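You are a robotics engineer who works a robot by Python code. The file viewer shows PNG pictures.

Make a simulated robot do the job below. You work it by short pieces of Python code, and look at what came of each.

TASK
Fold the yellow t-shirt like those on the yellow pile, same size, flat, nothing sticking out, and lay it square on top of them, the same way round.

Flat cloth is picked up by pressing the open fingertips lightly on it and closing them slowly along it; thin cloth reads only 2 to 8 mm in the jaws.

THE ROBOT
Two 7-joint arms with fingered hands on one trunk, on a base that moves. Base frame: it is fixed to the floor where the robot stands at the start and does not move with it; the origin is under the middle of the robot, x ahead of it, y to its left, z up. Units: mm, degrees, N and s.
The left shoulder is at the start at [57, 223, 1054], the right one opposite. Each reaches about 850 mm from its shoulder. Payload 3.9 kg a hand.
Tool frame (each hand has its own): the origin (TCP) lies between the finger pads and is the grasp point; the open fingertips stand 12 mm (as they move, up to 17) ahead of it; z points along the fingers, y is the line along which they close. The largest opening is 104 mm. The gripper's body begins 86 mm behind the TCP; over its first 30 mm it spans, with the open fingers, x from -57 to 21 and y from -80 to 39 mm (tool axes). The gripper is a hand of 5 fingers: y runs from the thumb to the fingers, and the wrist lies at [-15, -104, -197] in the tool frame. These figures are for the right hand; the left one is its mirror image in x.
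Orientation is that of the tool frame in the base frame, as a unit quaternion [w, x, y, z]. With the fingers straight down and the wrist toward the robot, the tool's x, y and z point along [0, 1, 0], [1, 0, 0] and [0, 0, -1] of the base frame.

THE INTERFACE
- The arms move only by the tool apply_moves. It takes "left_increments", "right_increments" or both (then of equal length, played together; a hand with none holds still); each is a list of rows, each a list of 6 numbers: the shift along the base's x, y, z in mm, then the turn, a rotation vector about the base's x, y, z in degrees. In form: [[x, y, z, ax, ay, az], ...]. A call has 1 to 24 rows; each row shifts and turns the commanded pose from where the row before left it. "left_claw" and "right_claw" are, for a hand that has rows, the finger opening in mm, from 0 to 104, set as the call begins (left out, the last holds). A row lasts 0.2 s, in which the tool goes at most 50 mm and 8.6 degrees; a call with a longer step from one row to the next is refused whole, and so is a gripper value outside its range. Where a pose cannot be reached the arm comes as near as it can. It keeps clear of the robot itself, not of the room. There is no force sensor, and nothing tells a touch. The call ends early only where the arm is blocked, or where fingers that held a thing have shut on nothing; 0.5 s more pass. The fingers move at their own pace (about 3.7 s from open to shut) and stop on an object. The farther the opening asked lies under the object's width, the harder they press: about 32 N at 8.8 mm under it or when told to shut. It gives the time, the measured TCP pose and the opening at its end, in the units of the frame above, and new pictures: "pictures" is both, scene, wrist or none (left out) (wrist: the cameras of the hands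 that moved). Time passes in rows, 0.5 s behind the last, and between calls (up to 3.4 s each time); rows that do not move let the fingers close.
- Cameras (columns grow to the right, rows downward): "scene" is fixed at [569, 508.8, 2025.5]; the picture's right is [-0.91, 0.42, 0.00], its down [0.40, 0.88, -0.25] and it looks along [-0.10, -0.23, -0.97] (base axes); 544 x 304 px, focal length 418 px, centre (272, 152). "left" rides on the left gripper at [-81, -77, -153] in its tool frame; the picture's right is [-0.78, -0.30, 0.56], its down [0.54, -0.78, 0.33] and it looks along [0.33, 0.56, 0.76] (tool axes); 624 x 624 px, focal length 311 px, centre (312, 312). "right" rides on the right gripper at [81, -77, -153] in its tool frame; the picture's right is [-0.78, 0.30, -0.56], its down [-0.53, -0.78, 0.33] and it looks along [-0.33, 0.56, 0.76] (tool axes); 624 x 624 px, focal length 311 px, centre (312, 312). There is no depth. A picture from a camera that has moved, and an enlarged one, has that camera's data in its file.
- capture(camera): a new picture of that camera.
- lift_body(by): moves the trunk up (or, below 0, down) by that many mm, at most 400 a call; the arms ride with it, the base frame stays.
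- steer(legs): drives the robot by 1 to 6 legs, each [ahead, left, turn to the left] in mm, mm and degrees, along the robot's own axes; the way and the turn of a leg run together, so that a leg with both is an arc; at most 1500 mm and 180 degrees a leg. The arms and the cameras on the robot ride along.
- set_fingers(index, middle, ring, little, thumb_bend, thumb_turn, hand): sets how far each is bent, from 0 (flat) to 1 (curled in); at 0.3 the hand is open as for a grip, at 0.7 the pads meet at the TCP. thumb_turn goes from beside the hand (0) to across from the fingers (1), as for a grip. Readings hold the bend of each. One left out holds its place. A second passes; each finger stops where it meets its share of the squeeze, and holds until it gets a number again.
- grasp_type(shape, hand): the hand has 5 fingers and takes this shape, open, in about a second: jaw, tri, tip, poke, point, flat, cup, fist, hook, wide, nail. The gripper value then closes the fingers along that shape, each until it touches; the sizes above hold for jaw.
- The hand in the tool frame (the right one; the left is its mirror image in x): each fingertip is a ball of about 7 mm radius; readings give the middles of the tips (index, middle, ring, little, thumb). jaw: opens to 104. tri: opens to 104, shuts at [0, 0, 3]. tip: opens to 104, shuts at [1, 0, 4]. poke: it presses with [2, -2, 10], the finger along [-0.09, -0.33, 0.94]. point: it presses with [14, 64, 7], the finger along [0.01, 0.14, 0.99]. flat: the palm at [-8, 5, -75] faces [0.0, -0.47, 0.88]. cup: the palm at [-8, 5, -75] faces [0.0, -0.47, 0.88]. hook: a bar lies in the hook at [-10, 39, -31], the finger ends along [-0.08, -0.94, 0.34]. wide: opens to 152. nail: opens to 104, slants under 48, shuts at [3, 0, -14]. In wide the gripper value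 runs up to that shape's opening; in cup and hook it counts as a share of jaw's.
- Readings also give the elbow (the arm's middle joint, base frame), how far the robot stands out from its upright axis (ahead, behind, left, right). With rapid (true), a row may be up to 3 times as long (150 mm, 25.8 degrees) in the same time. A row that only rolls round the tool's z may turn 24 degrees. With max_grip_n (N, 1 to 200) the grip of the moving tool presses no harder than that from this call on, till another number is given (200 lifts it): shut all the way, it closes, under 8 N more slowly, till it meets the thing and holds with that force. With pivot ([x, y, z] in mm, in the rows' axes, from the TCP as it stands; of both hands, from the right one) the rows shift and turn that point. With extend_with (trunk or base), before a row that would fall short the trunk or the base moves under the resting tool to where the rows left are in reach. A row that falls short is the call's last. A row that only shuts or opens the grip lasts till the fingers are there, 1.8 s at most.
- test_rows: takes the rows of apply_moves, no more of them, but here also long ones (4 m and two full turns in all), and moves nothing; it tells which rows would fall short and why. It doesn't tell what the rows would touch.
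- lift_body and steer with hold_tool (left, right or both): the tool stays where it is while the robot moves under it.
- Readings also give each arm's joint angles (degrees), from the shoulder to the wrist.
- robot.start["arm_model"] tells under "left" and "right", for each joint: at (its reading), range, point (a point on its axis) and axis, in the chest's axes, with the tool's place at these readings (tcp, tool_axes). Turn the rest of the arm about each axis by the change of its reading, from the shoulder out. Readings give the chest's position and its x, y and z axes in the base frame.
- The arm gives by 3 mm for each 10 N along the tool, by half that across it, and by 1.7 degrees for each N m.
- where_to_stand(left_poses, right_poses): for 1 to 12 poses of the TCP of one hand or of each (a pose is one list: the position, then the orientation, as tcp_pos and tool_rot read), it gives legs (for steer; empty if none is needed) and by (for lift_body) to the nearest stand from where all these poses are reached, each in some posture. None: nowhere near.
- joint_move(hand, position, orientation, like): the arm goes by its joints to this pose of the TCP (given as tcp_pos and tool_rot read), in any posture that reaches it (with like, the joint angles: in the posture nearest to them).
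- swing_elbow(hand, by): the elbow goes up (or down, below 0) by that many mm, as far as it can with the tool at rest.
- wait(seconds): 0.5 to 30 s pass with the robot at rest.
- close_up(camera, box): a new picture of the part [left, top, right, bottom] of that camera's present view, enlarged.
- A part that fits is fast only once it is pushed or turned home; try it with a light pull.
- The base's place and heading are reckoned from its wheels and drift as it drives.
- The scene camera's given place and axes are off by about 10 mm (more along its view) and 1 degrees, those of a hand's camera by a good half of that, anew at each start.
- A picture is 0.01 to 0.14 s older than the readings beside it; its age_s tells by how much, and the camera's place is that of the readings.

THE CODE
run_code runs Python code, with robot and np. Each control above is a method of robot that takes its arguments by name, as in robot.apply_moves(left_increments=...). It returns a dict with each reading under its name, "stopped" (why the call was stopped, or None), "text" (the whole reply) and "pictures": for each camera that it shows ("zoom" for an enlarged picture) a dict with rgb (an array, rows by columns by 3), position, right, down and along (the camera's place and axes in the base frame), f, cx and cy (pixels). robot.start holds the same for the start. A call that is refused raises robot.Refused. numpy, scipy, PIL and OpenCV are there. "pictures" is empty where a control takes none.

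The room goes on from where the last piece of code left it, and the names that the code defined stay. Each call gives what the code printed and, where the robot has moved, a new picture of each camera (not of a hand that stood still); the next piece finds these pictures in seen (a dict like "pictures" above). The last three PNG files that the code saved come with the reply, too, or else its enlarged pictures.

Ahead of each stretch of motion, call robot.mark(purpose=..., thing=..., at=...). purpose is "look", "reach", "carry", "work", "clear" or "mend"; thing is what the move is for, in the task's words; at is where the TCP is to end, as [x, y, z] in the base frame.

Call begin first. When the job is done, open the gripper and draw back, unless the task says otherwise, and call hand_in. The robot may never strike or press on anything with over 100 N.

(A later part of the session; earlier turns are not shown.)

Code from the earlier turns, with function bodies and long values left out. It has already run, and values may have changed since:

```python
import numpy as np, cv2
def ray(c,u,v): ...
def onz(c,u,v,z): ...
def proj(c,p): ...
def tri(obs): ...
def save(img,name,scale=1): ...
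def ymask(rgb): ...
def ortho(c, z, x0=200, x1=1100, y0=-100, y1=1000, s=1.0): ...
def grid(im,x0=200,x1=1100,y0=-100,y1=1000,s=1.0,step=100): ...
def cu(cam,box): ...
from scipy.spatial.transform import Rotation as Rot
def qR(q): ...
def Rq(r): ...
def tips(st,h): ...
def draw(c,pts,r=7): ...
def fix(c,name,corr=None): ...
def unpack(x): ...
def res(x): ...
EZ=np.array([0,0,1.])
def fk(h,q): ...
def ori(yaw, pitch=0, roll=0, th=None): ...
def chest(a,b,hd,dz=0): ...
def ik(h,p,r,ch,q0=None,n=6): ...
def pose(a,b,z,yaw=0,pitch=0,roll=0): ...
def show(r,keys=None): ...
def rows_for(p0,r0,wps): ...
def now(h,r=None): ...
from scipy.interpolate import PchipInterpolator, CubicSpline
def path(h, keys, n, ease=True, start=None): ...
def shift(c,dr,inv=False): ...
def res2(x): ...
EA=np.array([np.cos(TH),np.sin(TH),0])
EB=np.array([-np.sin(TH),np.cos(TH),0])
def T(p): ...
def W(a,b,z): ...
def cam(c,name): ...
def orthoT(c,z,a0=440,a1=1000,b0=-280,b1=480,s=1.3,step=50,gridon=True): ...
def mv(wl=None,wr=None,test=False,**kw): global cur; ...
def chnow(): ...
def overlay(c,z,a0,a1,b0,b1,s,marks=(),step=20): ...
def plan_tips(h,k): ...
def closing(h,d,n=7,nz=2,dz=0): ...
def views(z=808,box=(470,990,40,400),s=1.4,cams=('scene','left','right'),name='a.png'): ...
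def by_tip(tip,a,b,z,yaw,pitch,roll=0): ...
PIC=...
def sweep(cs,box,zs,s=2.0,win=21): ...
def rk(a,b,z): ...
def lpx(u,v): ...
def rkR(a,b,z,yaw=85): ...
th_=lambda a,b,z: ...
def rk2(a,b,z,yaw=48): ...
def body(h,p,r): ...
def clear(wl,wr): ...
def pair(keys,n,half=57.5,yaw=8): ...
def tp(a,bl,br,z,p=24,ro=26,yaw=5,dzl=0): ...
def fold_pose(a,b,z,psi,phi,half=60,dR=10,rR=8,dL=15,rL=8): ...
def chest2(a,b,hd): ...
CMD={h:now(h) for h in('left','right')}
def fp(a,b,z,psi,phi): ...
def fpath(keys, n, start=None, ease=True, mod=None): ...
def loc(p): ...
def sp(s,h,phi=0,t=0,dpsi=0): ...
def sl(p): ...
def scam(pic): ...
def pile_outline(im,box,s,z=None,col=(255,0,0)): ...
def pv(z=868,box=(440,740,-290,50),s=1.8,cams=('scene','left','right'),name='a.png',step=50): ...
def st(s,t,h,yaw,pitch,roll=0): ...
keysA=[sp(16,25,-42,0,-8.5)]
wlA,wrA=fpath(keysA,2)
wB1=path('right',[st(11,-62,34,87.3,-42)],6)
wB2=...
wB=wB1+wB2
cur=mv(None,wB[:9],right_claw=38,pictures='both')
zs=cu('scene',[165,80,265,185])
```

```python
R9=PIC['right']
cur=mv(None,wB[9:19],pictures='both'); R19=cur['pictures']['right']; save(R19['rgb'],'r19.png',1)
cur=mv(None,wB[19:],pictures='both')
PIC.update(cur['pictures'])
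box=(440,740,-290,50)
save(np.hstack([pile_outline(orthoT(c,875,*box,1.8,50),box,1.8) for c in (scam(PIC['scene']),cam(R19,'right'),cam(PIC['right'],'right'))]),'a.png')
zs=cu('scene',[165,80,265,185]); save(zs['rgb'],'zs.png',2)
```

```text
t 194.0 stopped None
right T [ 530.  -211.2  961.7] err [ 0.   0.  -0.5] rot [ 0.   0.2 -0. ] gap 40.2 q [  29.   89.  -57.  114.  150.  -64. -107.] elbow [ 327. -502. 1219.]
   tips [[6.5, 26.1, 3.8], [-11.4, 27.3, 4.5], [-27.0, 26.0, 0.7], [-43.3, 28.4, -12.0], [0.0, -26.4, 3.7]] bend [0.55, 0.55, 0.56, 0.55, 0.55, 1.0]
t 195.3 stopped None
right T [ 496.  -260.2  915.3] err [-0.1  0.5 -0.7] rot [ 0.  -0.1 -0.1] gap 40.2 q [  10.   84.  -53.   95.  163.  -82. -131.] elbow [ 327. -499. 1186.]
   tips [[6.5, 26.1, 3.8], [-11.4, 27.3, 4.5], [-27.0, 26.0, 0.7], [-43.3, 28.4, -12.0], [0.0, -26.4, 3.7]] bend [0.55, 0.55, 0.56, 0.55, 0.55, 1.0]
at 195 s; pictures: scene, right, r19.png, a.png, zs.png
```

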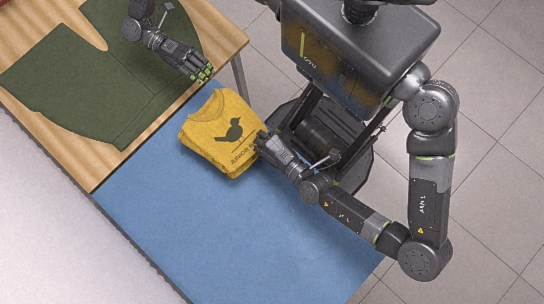

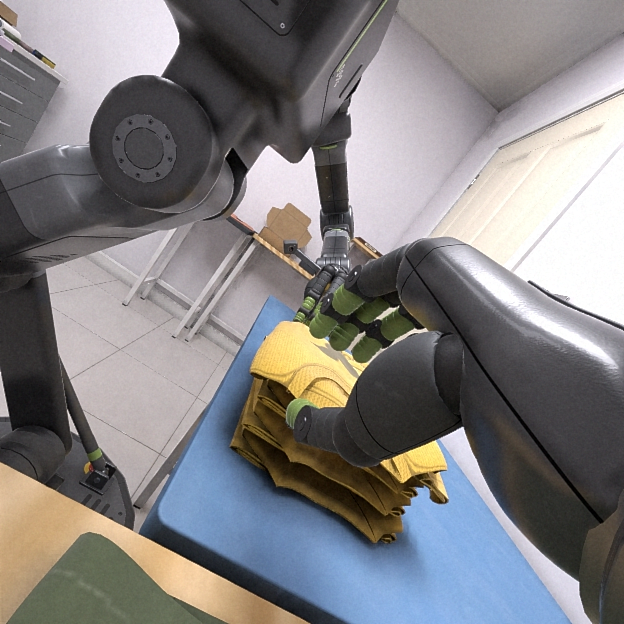

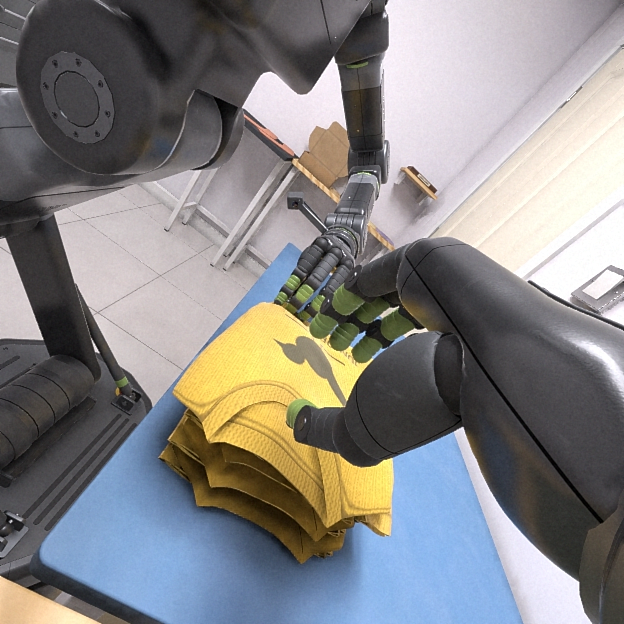

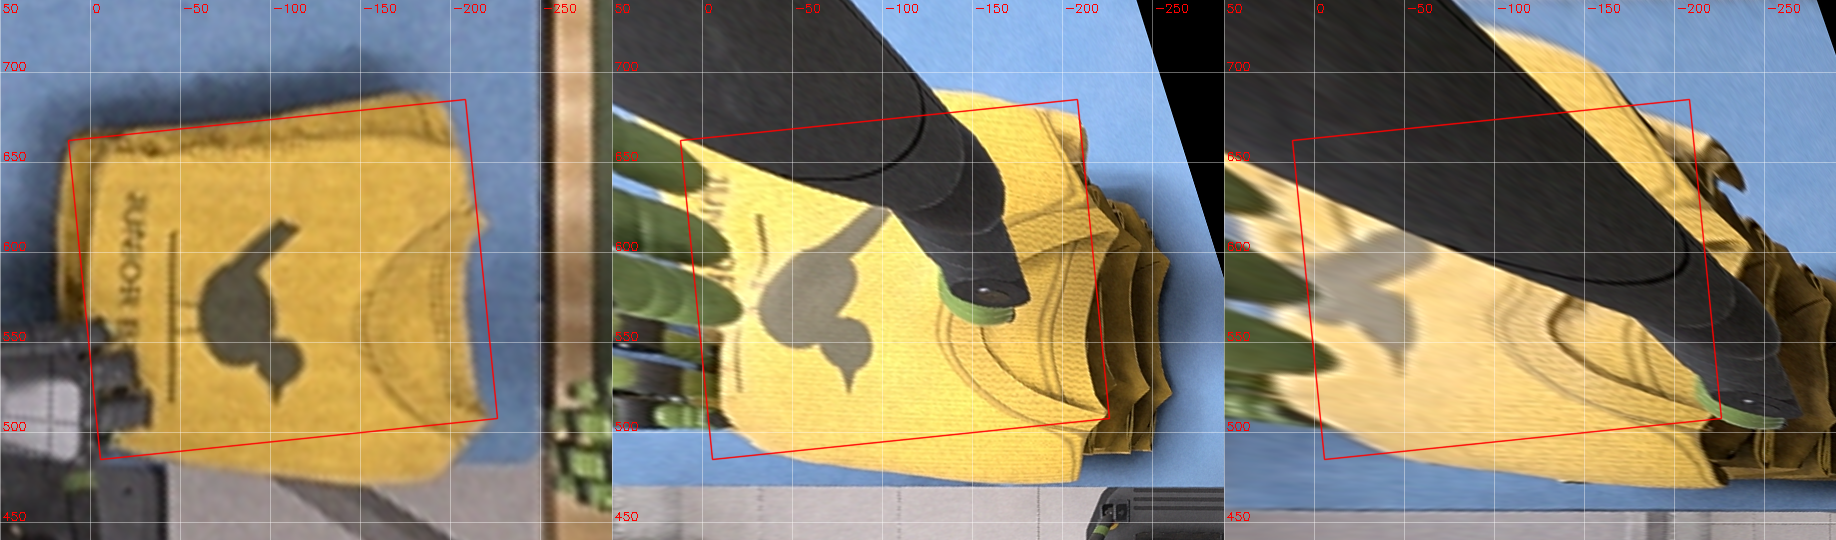

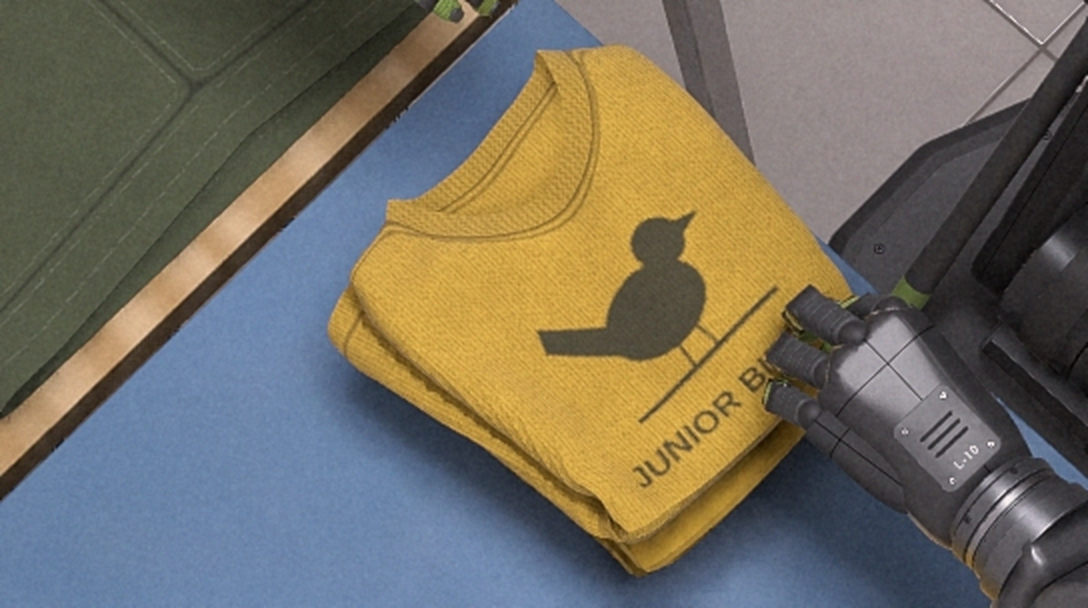

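```python
zr=cu('right',[225,305,355,435]); save(zr['rgb'],'zr.png',1.5)
zr2=cu('right',[350,420,470,550]); save(zr2['rgb'],'zr2.png',1)
save(R19['rgb'][330:480,150:300],'r19z.png',6)
```

```text
at 195 s; pictures: zr.png, zr2.png, r19z.png
```

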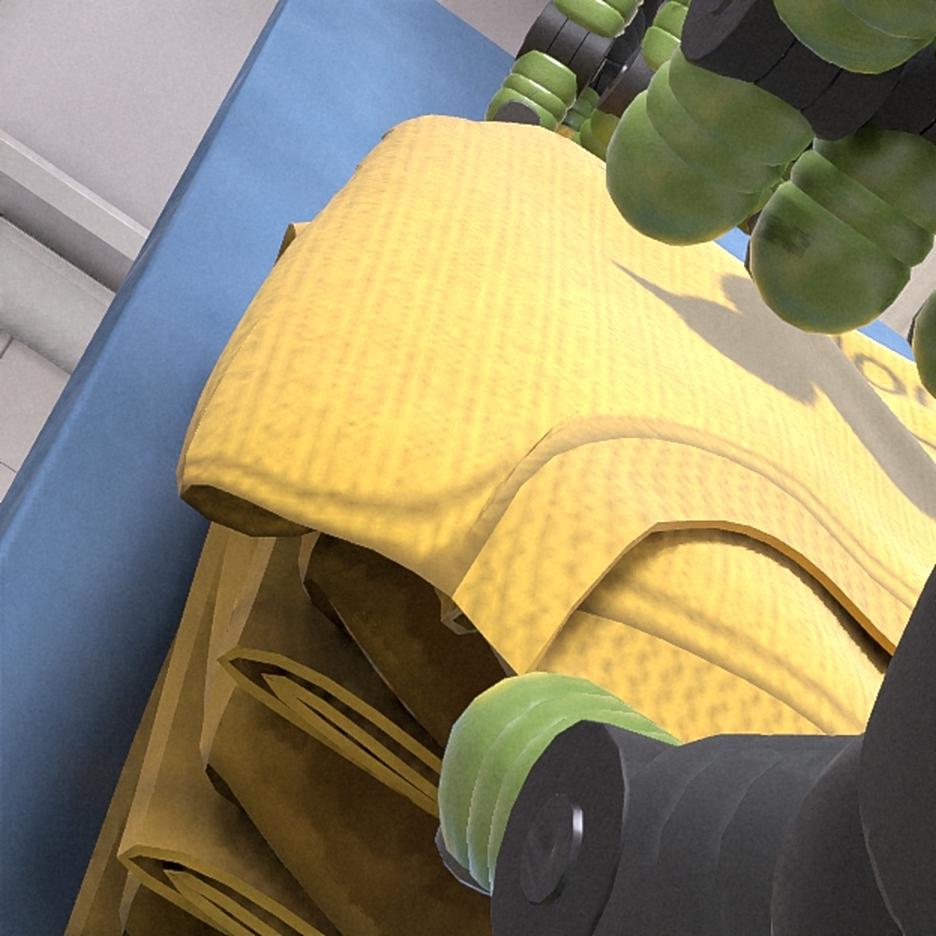

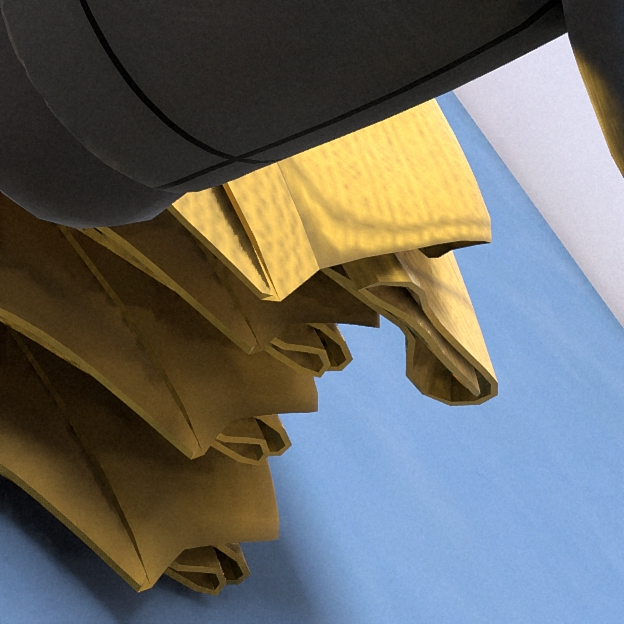

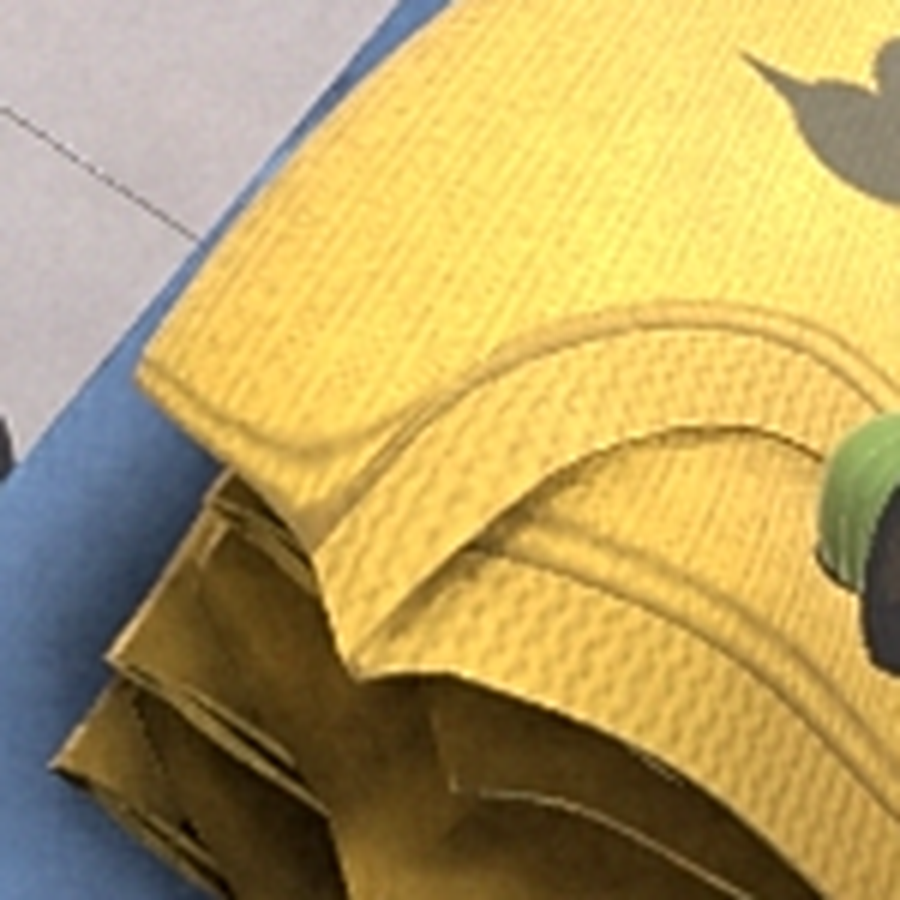

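```python
c1=cam(zr,'right'); c2=cam(R19,'right'); cs=scam(zs); c3=cam(zr2,'right')
A=lambda u,v:(c1,u/1.5,v/1.5); B=lambda u,v:(c2,150+u/6,330+v/6); S=lambda u,v:(cs,u/2,v/2)
for nm,obs in (('near sh',[A(180,490),B(137,374)]),('near sh s',[A(180,490),B(137,374),S(612,45)]),('collar base',[A(454,596),B(314,556),S(564,51)]),('collar tip',[A(522,675),B(357,682),S(538,51)]),
   ('beak',[A(610,258),B(740,50),S(695,211)]),('pile2 sh',[A(218,658),B(105,657)]),('pile3 sh',[A(118,855),B(50,767)]),
   ('far collar tip',[(c3,276,301),(c2,328,527),S(388,200)]),('far sh',[(c3,491,241),(c2,392,512),S(352,272)]),('hem corner',[(c3,497,390),(c2,392,534),S(329,325)])):
    p,e=tri(obs); print(nm,sl(p),e)
print(sl(now('right')[0]), sl(c1['position']))
save(R19['rgb'][440:590,270:420],'r19z.png',6)
```

```text
near sh [188.  119.7   6.2] [array([-1.9, -2.1]), array([0.4, 0.5])]
near sh s [193.2 119.5   9.7] [array([ 9.3, -2.7]), array([-0.3,  3.2]), array([ 2.2, -0.9])]
collar base [209.1  95.3  20.9] [array([-8.1, -2.6]), array([-0.1, -1.7]), array([-1.9,  0.8])]
collar tip [219.9  86.9  21.6] [array([-2.7,  4.8]), array([-1.3, -4.1]), array([-2.3,  0.7])]
beak [97.1 66.6 33.4] [array([-2.2, -1.3]), array([-0.2, -0.4]), array([-0.8,  0.5])]
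pile2 sh [221.7 110.8   7.9] [array([15.1, 14.1]), array([-3.2, -3.5])]
pile3 sh [220.  106.3 -16.7] [array([12.5, 11.8]), array([-2.6, -2.8])]
far collar tip [232.3 -19.8  14. ] [array([-2.9, -4.8]), array([-1.4, -1.2]), array([-1.9,  0.3])]
far sh [214.4 -63.6  36.5] [array([ -2.7, -11.4]), array([-3.6, -1.4]), array([-3.7,  0.6])]
hem corner [214.3 -89.   12.6] [array([ -2.7, -12.1]), array([-2.8, -0.4]), array([-2.9,  0.5])]
[254.5 104.   61.3] [418.1 173.  111.1]
at 195 s; pictures: r19z.png
```

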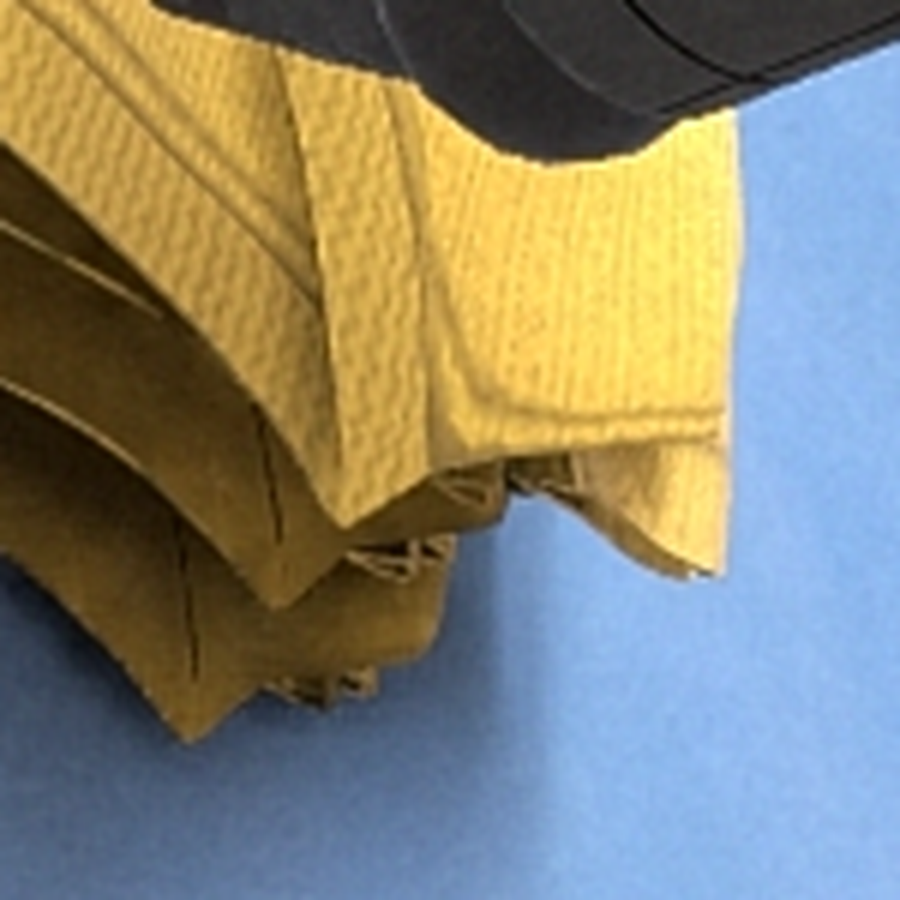

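```python
from scipy.spatial.transform import Slerp
def pose_st(s,t,h,yaw,pitch,rho=0):
    k=st(s,t,h,yaw,pitch); r=ori(*k[3:])
    hd=np.cos(np.radians(yaw))*EA+np.sin(np.radians(yaw))*EB
    return W(*k[:3]),Rot.from_rotvec(-np.radians(rho)*hd)*r
def ppath(h,poses,n,ease=True,start=None):
    p0,r0=start or CMD[h]
    P=[p0]+[p for p,_ in poses]; Rs=[r0]+[r for _,r in poses]
    dl=[max(np.linalg.norm(P[i+1]-P[i]),np.degrees((Rs[i+1]*Rs[i].inv()).magnitude())*4,1e-3) for i in range(len(poses))]
    s=np.r_[0,np.cumsum(dl)]; s/=s[-1]
    f=PchipInterpolator(s,np.array(P)); g=Slerp(s,Rot.concatenate(Rs))
    u=np.arange(1,n+1)/n
    if ease: u=0.5*u+0.5*(u*u*(3-2*u))
    return [(f(x),g(x)) for x in np.clip(u,0,1)]
def tipst(pose,h='right',tp=None): return [sl(pose[0]+pose[1].apply(t)) for t in (tp or cur[h+'_fingertips'])]
G=pose_st(181,106,18,98,45,12)
print(tipst(G)); print('wrist',T(G[0]+G[1].apply([-15,-104,-197])),'cam',T(G[0]+G[1].apply([81,-77,-153])),'thumb base',T(G[0]+G[1].apply([0,-68,-60])))
wG=ppath('right',[pose_st(212,106,21,98,45,12),G],8)
wS=ppath('right',[pose_st(182,102,32,99,45,5),pose_st(186,76,27,106,45,0)],6,start=G)
r=mv(None,wG+wS,test=True)
```

```text
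[array([160.2, 116.4,  32.1]), array([158.2,  99.1,  36.1]), array([161.3,  84.1,  41.1]), array([168. ,  70.1,  54.9]), array([196.9, 101. ,  -2.8])]
wrist [ 517.24533619 -397.91404305  939.4425719 ] cam [ 419.74483402 -360.91887438  907.72491796] thumb base [ 500.39502597 -276.7505248   866.46676159]
every row is in reach
at 195 s; pictures: scene
```

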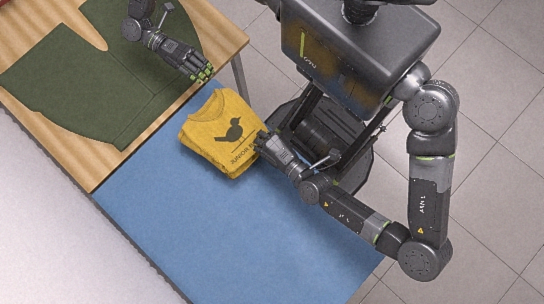

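```python
G=pose_st(181,107,18,98,45,12)
wG=ppath('right',[pose_st(212,108,21,98,45,12),G],8)
robot.mark(purpose='reach',thing='near shoulder of the yellow t-shirt',at=[float(x) for x in np.round(G[0])])
cur=mv(None,wG,pictures='both'); PIC.update(cur['pictures'])
zr=cu('right',[230,280,400,450]); save(zr['rgb'],'zr.png',1.3)
zs=cu('scene',[165,70,265,175]); save(zs['rgb'],'zs.png',2)
```

```text
t 197.5 stopped None
right T [ 486.  -186.3  872.2] err [0.3 1.  0.2] rot [ 0.1 -0.1  0.1] gap 40.2 q [   4.   78.  -54.  102.  162.  -67. -146.] elbow [ 324. -492. 1153.]
   tips [[6.5, 26.1, 3.8], [-11.4, 27.3, 4.5], [-27.0, 26.0, 0.7], [-43.3, 28.4, -12.0], [0.0, -26.4, 3.7]] bend [0.55, 0.55, 0.56, 0.55, 0.55, 1.0]
at 199 s; pictures: scene, right, zr.png, zs.png
```

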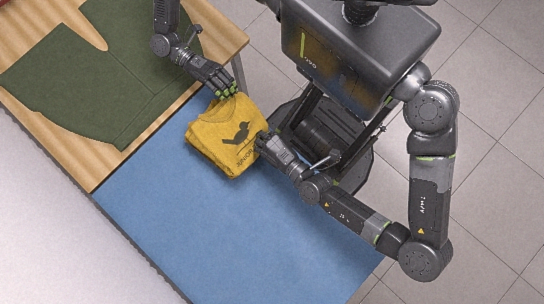

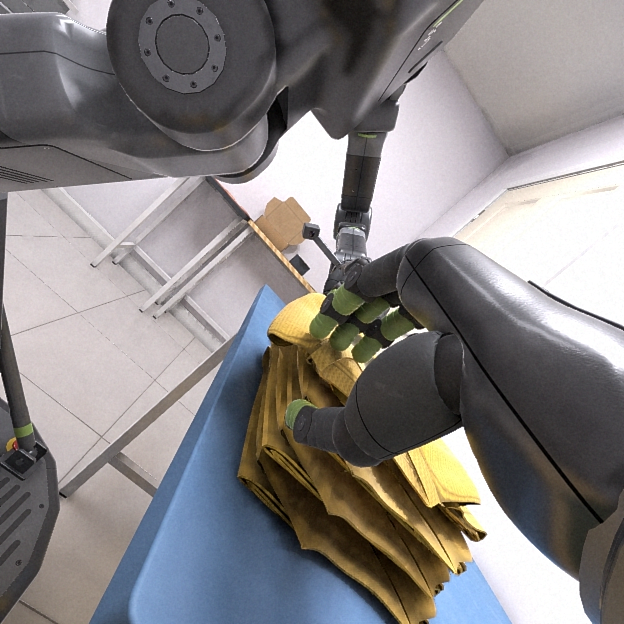

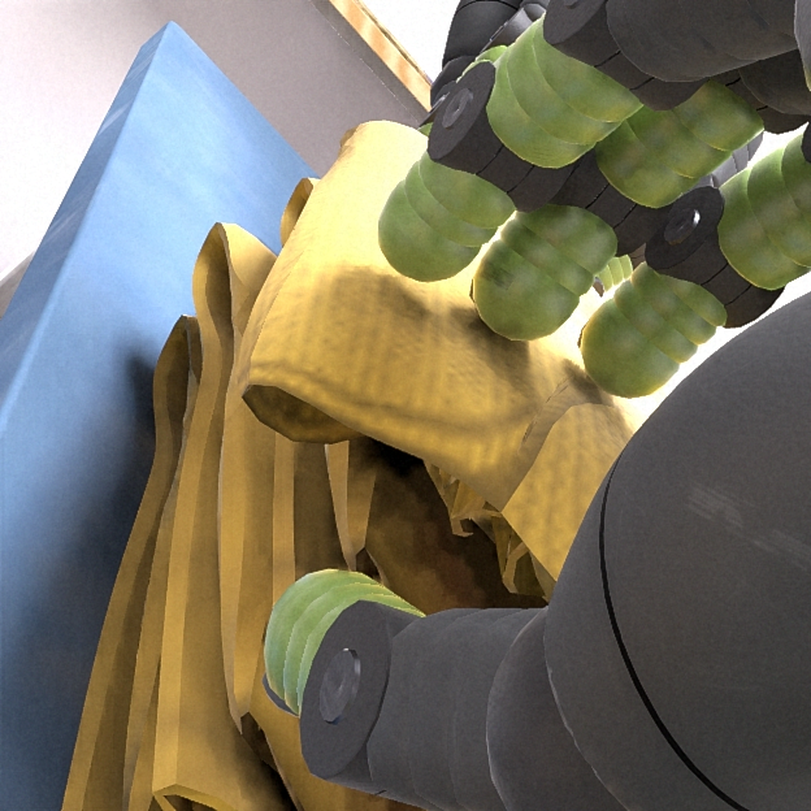

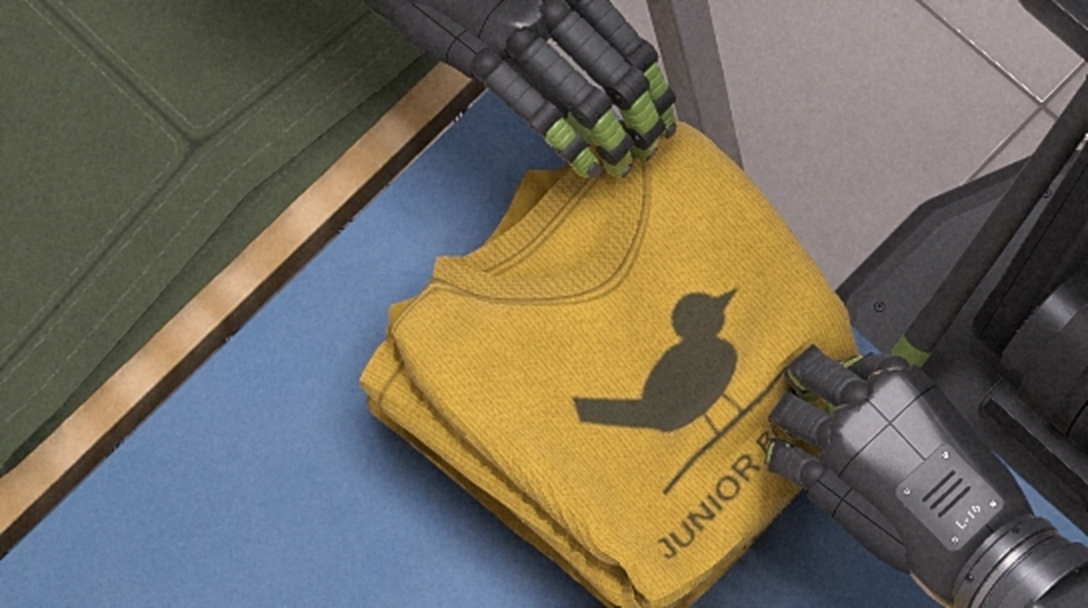

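```python
def pvz(zs,z=875,box=(440,740,-290,50),s=3,step=20):
    return pile_outline(orthoT(scam(zs),z,*box,s,step),box,s)
zs=cu('scene',[150,75,290,195]); save(pvz(zs),'a.png')
c1=cam(zr,'right'); print(sl(c1['position']))
for h in (5,10,15,20): print(h,'corner',sl(onz(c1,246/1.3,388/1.3,854+h)),'collar base',sl(onz(c1,503/1.3,512/1.3,854+h)))
print(tipst(now('right')))
```

```text
[342.1 189.9  50.3]
5 corner [178.2 123.7   5. ] collar base [121.7  52.4   5. ]
10 corner [196.3 131.   10. ] collar base [146.   67.5  10. ]
15 corner [214.4 138.3  15. ] collar base [170.3  82.7  15. ]
20 corner [232.4 145.6  20. ] collar base [194.6  97.9  20. ]
[array([159.3, 117.1,  32.3]), array([157.2,  99.7,  36.4]), array([160.2,  84.7,  41.4]), array([167. ,  70.8,  55.3]), array([195.8, 101.5,  -2.6])]
at 203 s; pictures: a.png
```

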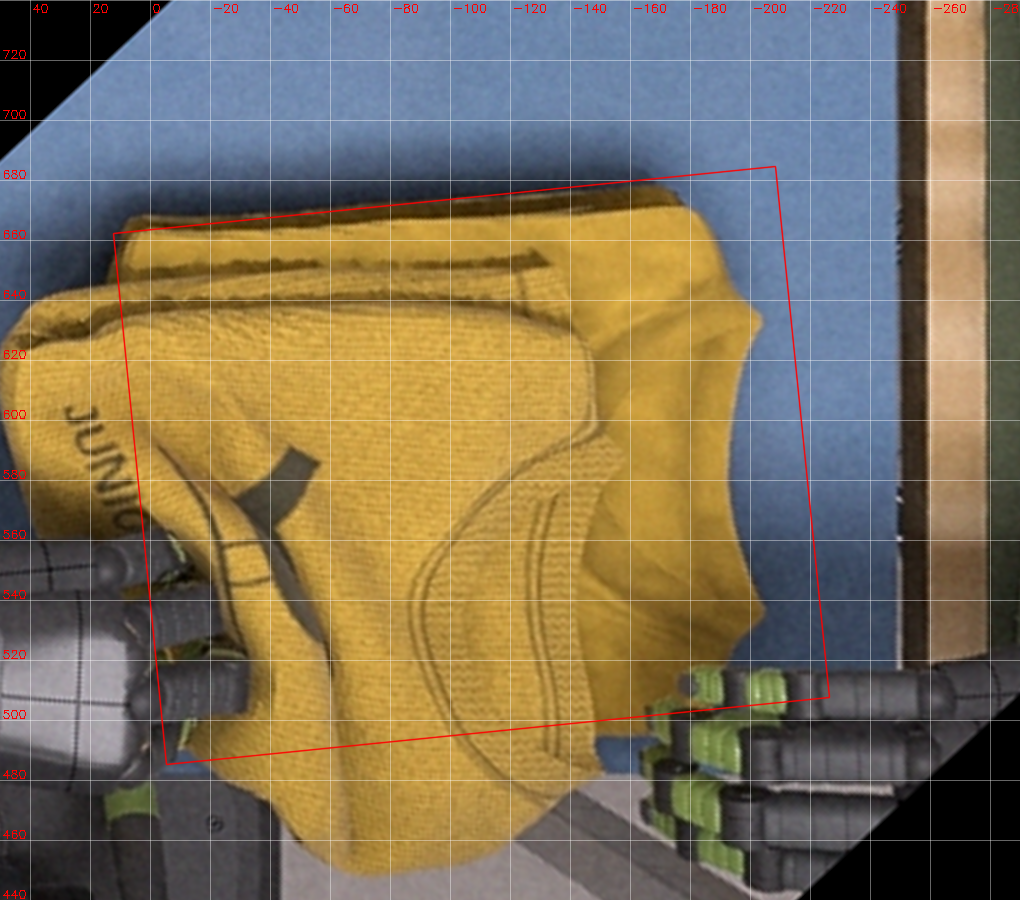

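```python
for n in ('scene','left','right'):
    r=robot.capture(camera=n); PIC.update(r['pictures'])
    if n!='scene': save(r['pictures'][n]['rgb'],'c_'+n+'.png',1.3)
zs=cu('scene',[150,75,290,195]); save(np.hstack([pvz(zs,box=(400,740,-290,110),s=2.5)]),'a.png')
print(r['text'])
```

```text
taken
at 208 s; pictures: c_left.png, c_right.png, a.png
```

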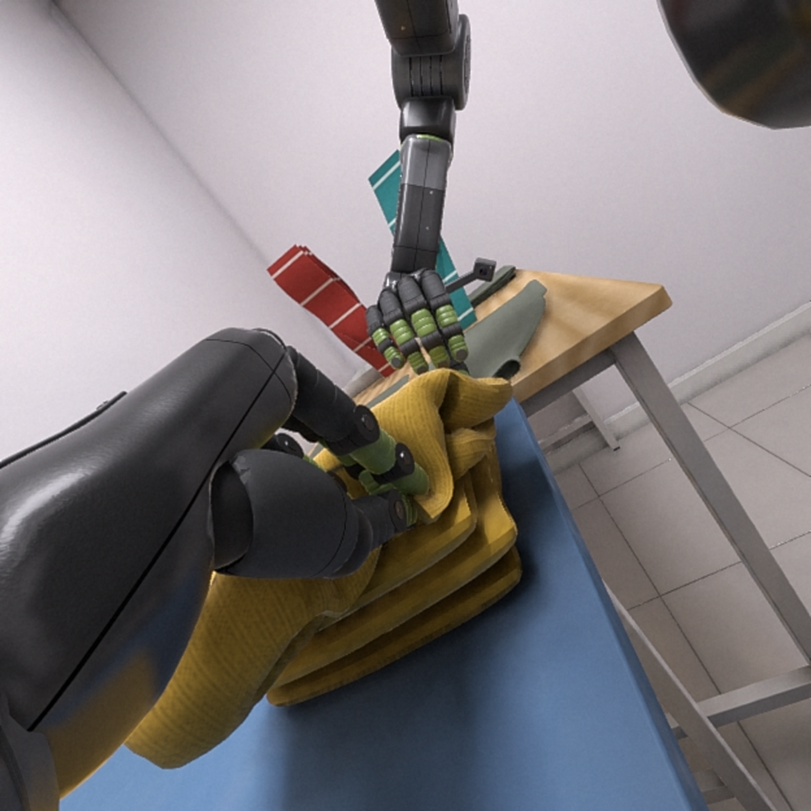

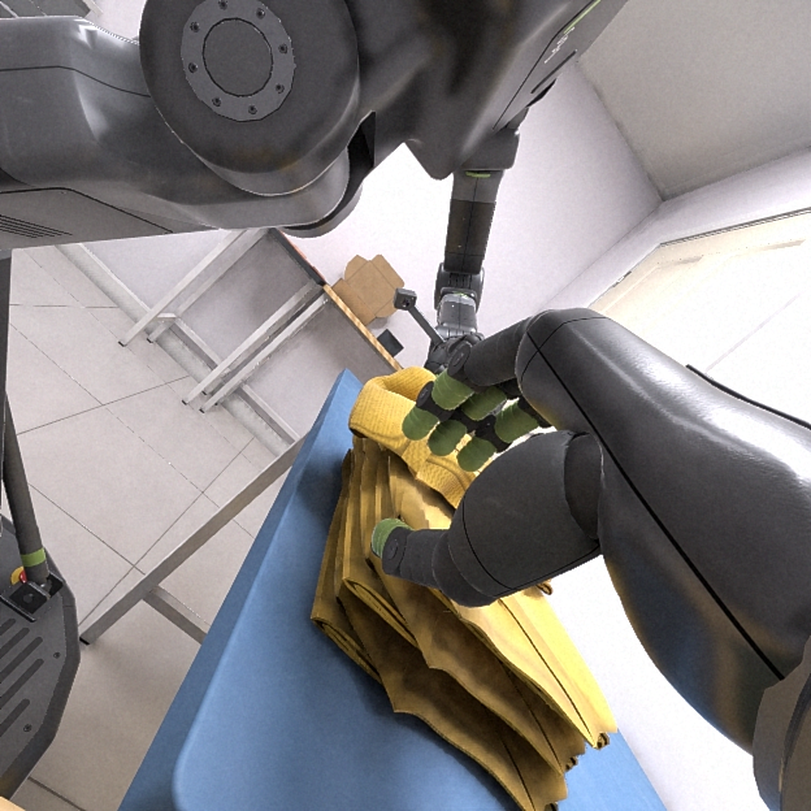

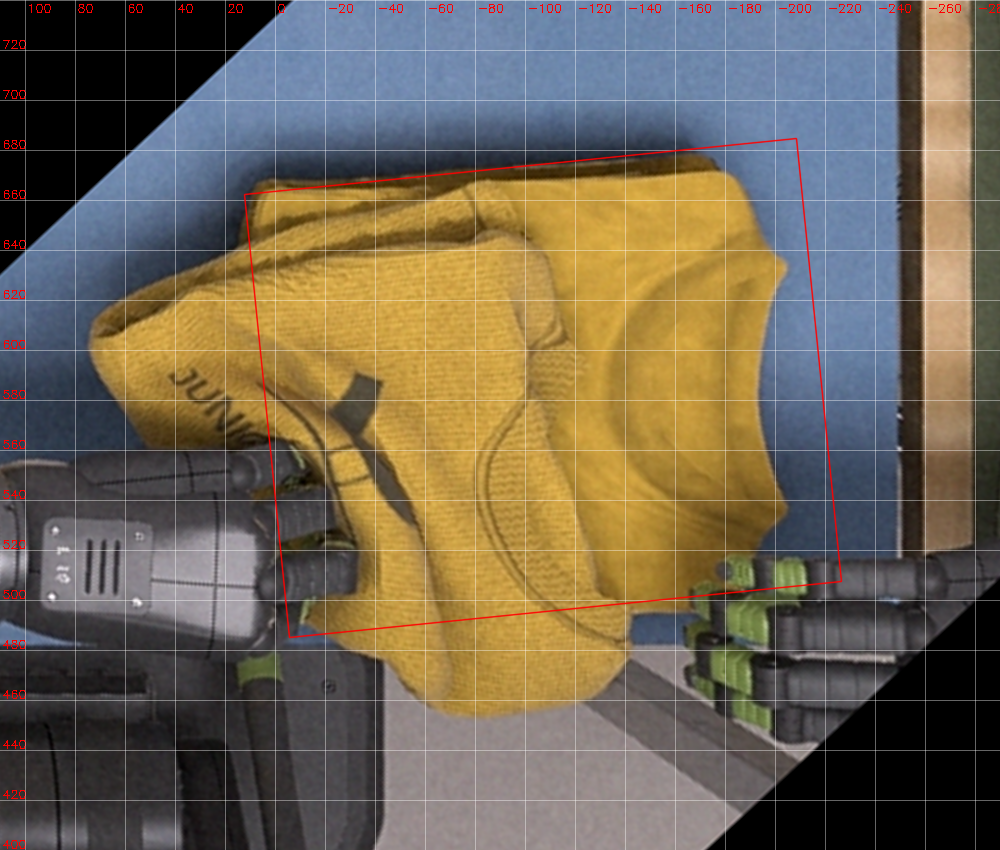

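```python
wR=ppath('right',[pose_st(205,112,27,98,45,12),pose_st(235,106,60,99,42,4)],5)
pL,rL=CMD['left']; wL=[(pL+EZ*12*min(1,(i+1)/3),rL) for i in range(5)]
robot.mark(purpose='mend',thing='yellow t-shirt',at=[float(x) for x in np.round(wR[-1][0])])
cur=mv(wL,wR,pictures='both'); PIC.update(cur['pictures'])
zs=cu('scene',[150,75,290,215]); a1=pvz(zs,box=(400,740,-290,170),s=2)
zs2=cu('scene',[150,75,290,215]); zs2=cu('scene',[150,75,290,215]); zs2=cu('scene',[150,75,290,215])
save(np.hstack([a1,pvz(zs2,box=(400,740,-290,170),s=2)]),'a.png')
```

```text
t 210.8 stopped None
left T [514.2  -8.8 890.2] err [-0.2  0.8 -0.8] rot [0.2 0.  0.1] gap 0.0 q [  53.   43. -104.  118.    4.   10.   39.] elbow [ 504.  481. 1079.]
   tips [[-6.1, 1.0, 4.8], [9.6, 8.1, 6.5], [28.3, -0.2, -0.7], [42.0, 2.5, -12.0], [4.2, -7.1, 2.7]] bend [0.7, 0.69, 0.72, 0.72, 0.7, 1.0]
right T [ 492.3 -240.8  913.4] err [ 0.2  0.2 -0.6] rot [-0.1 -0.  -0.2] gap 38.2 q [   6.   87.  -51.  102.  164.  -74. -136.] elbow [ 322. -501. 1202.]
   tips [[6.5, 26.1, 3.8], [-11.4, 27.3, 4.5], [-27.0, 26.0, 0.7], [-43.3, 28.4, -12.0], [0.0, -26.4, 3.7]] bend [0.55, 0.55, 0.56, 0.55, 0.56, 1.0]
at 211 s; pictures: scene, right, left, a.png
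```

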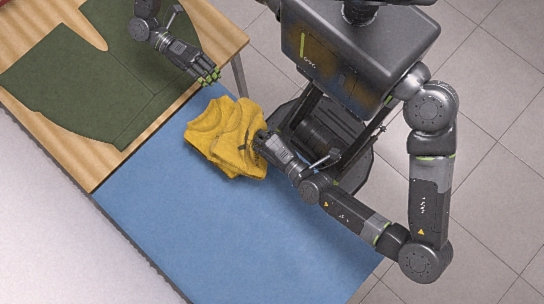

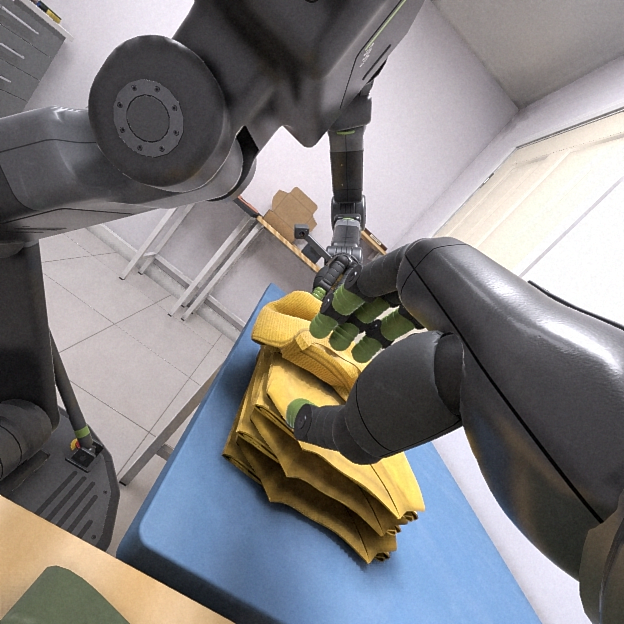

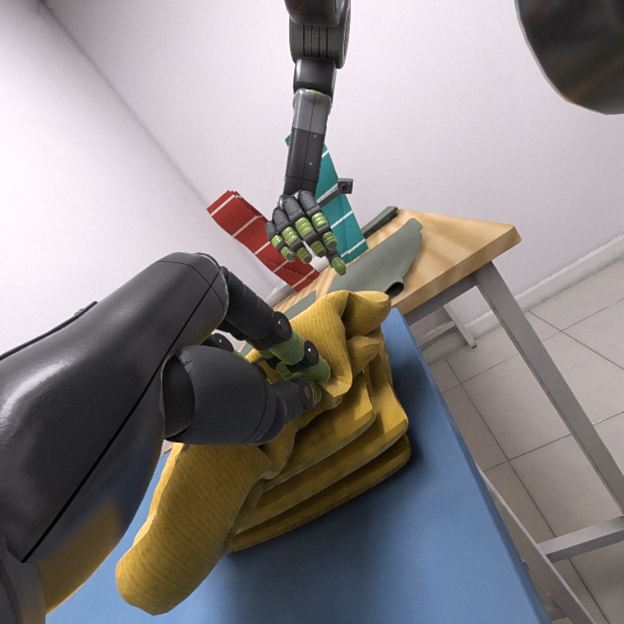

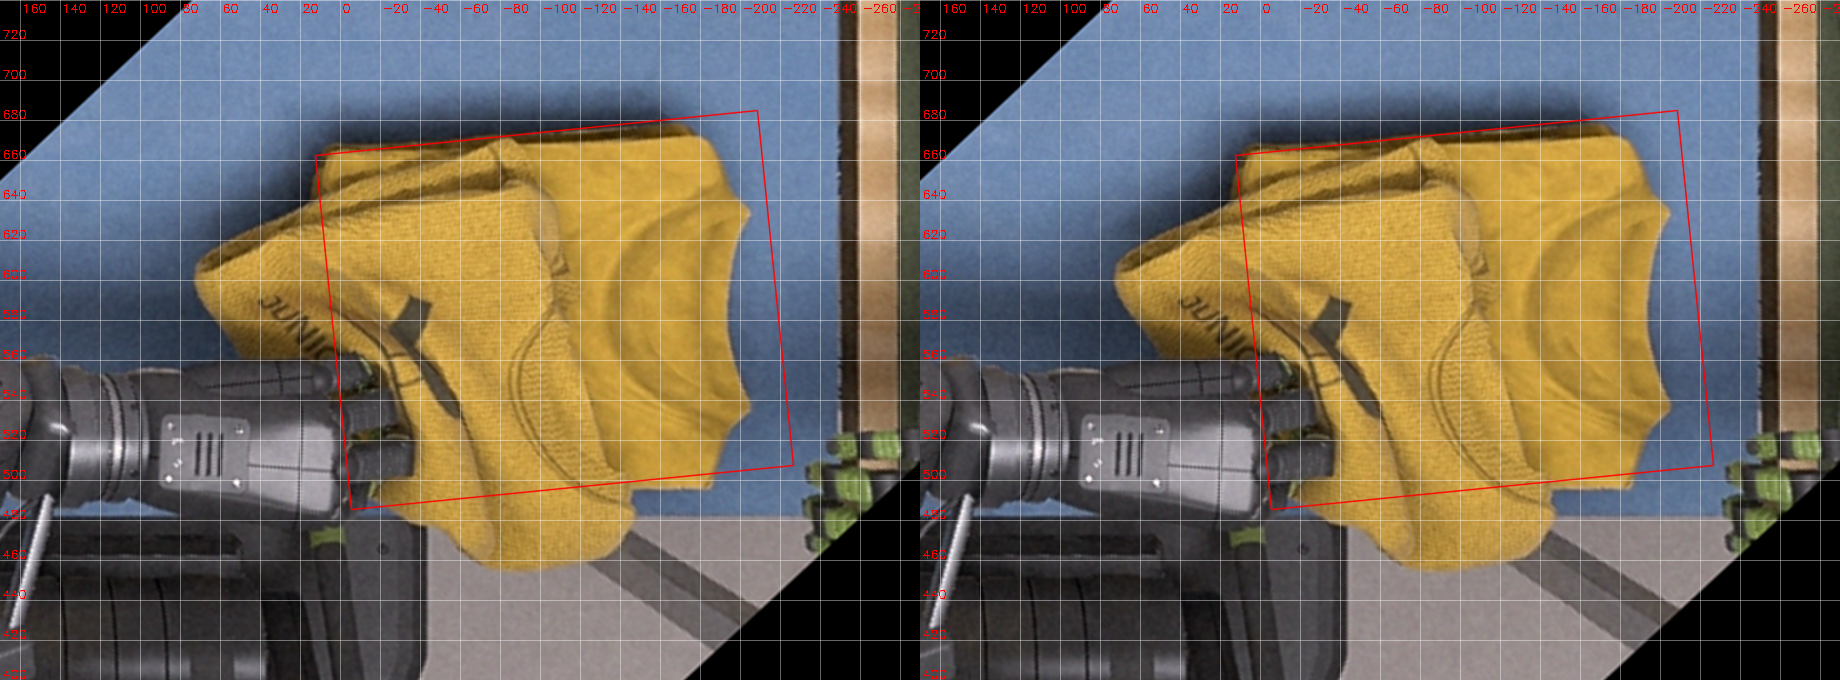

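```python
zs=cu('scene',[175,88,280,188]); save(zs['rgb'],'zs.png',2.5)
zr=cu('right',[210,340,440,570]); save(zr['rgb'],'zr.png',1.5)
zl=cu('left',[100,280,440,620]); save(zl['rgb'],'zl.png',1.5)
```

```text
at 211 s; pictures: zs.png, zr.png, zl.png
```

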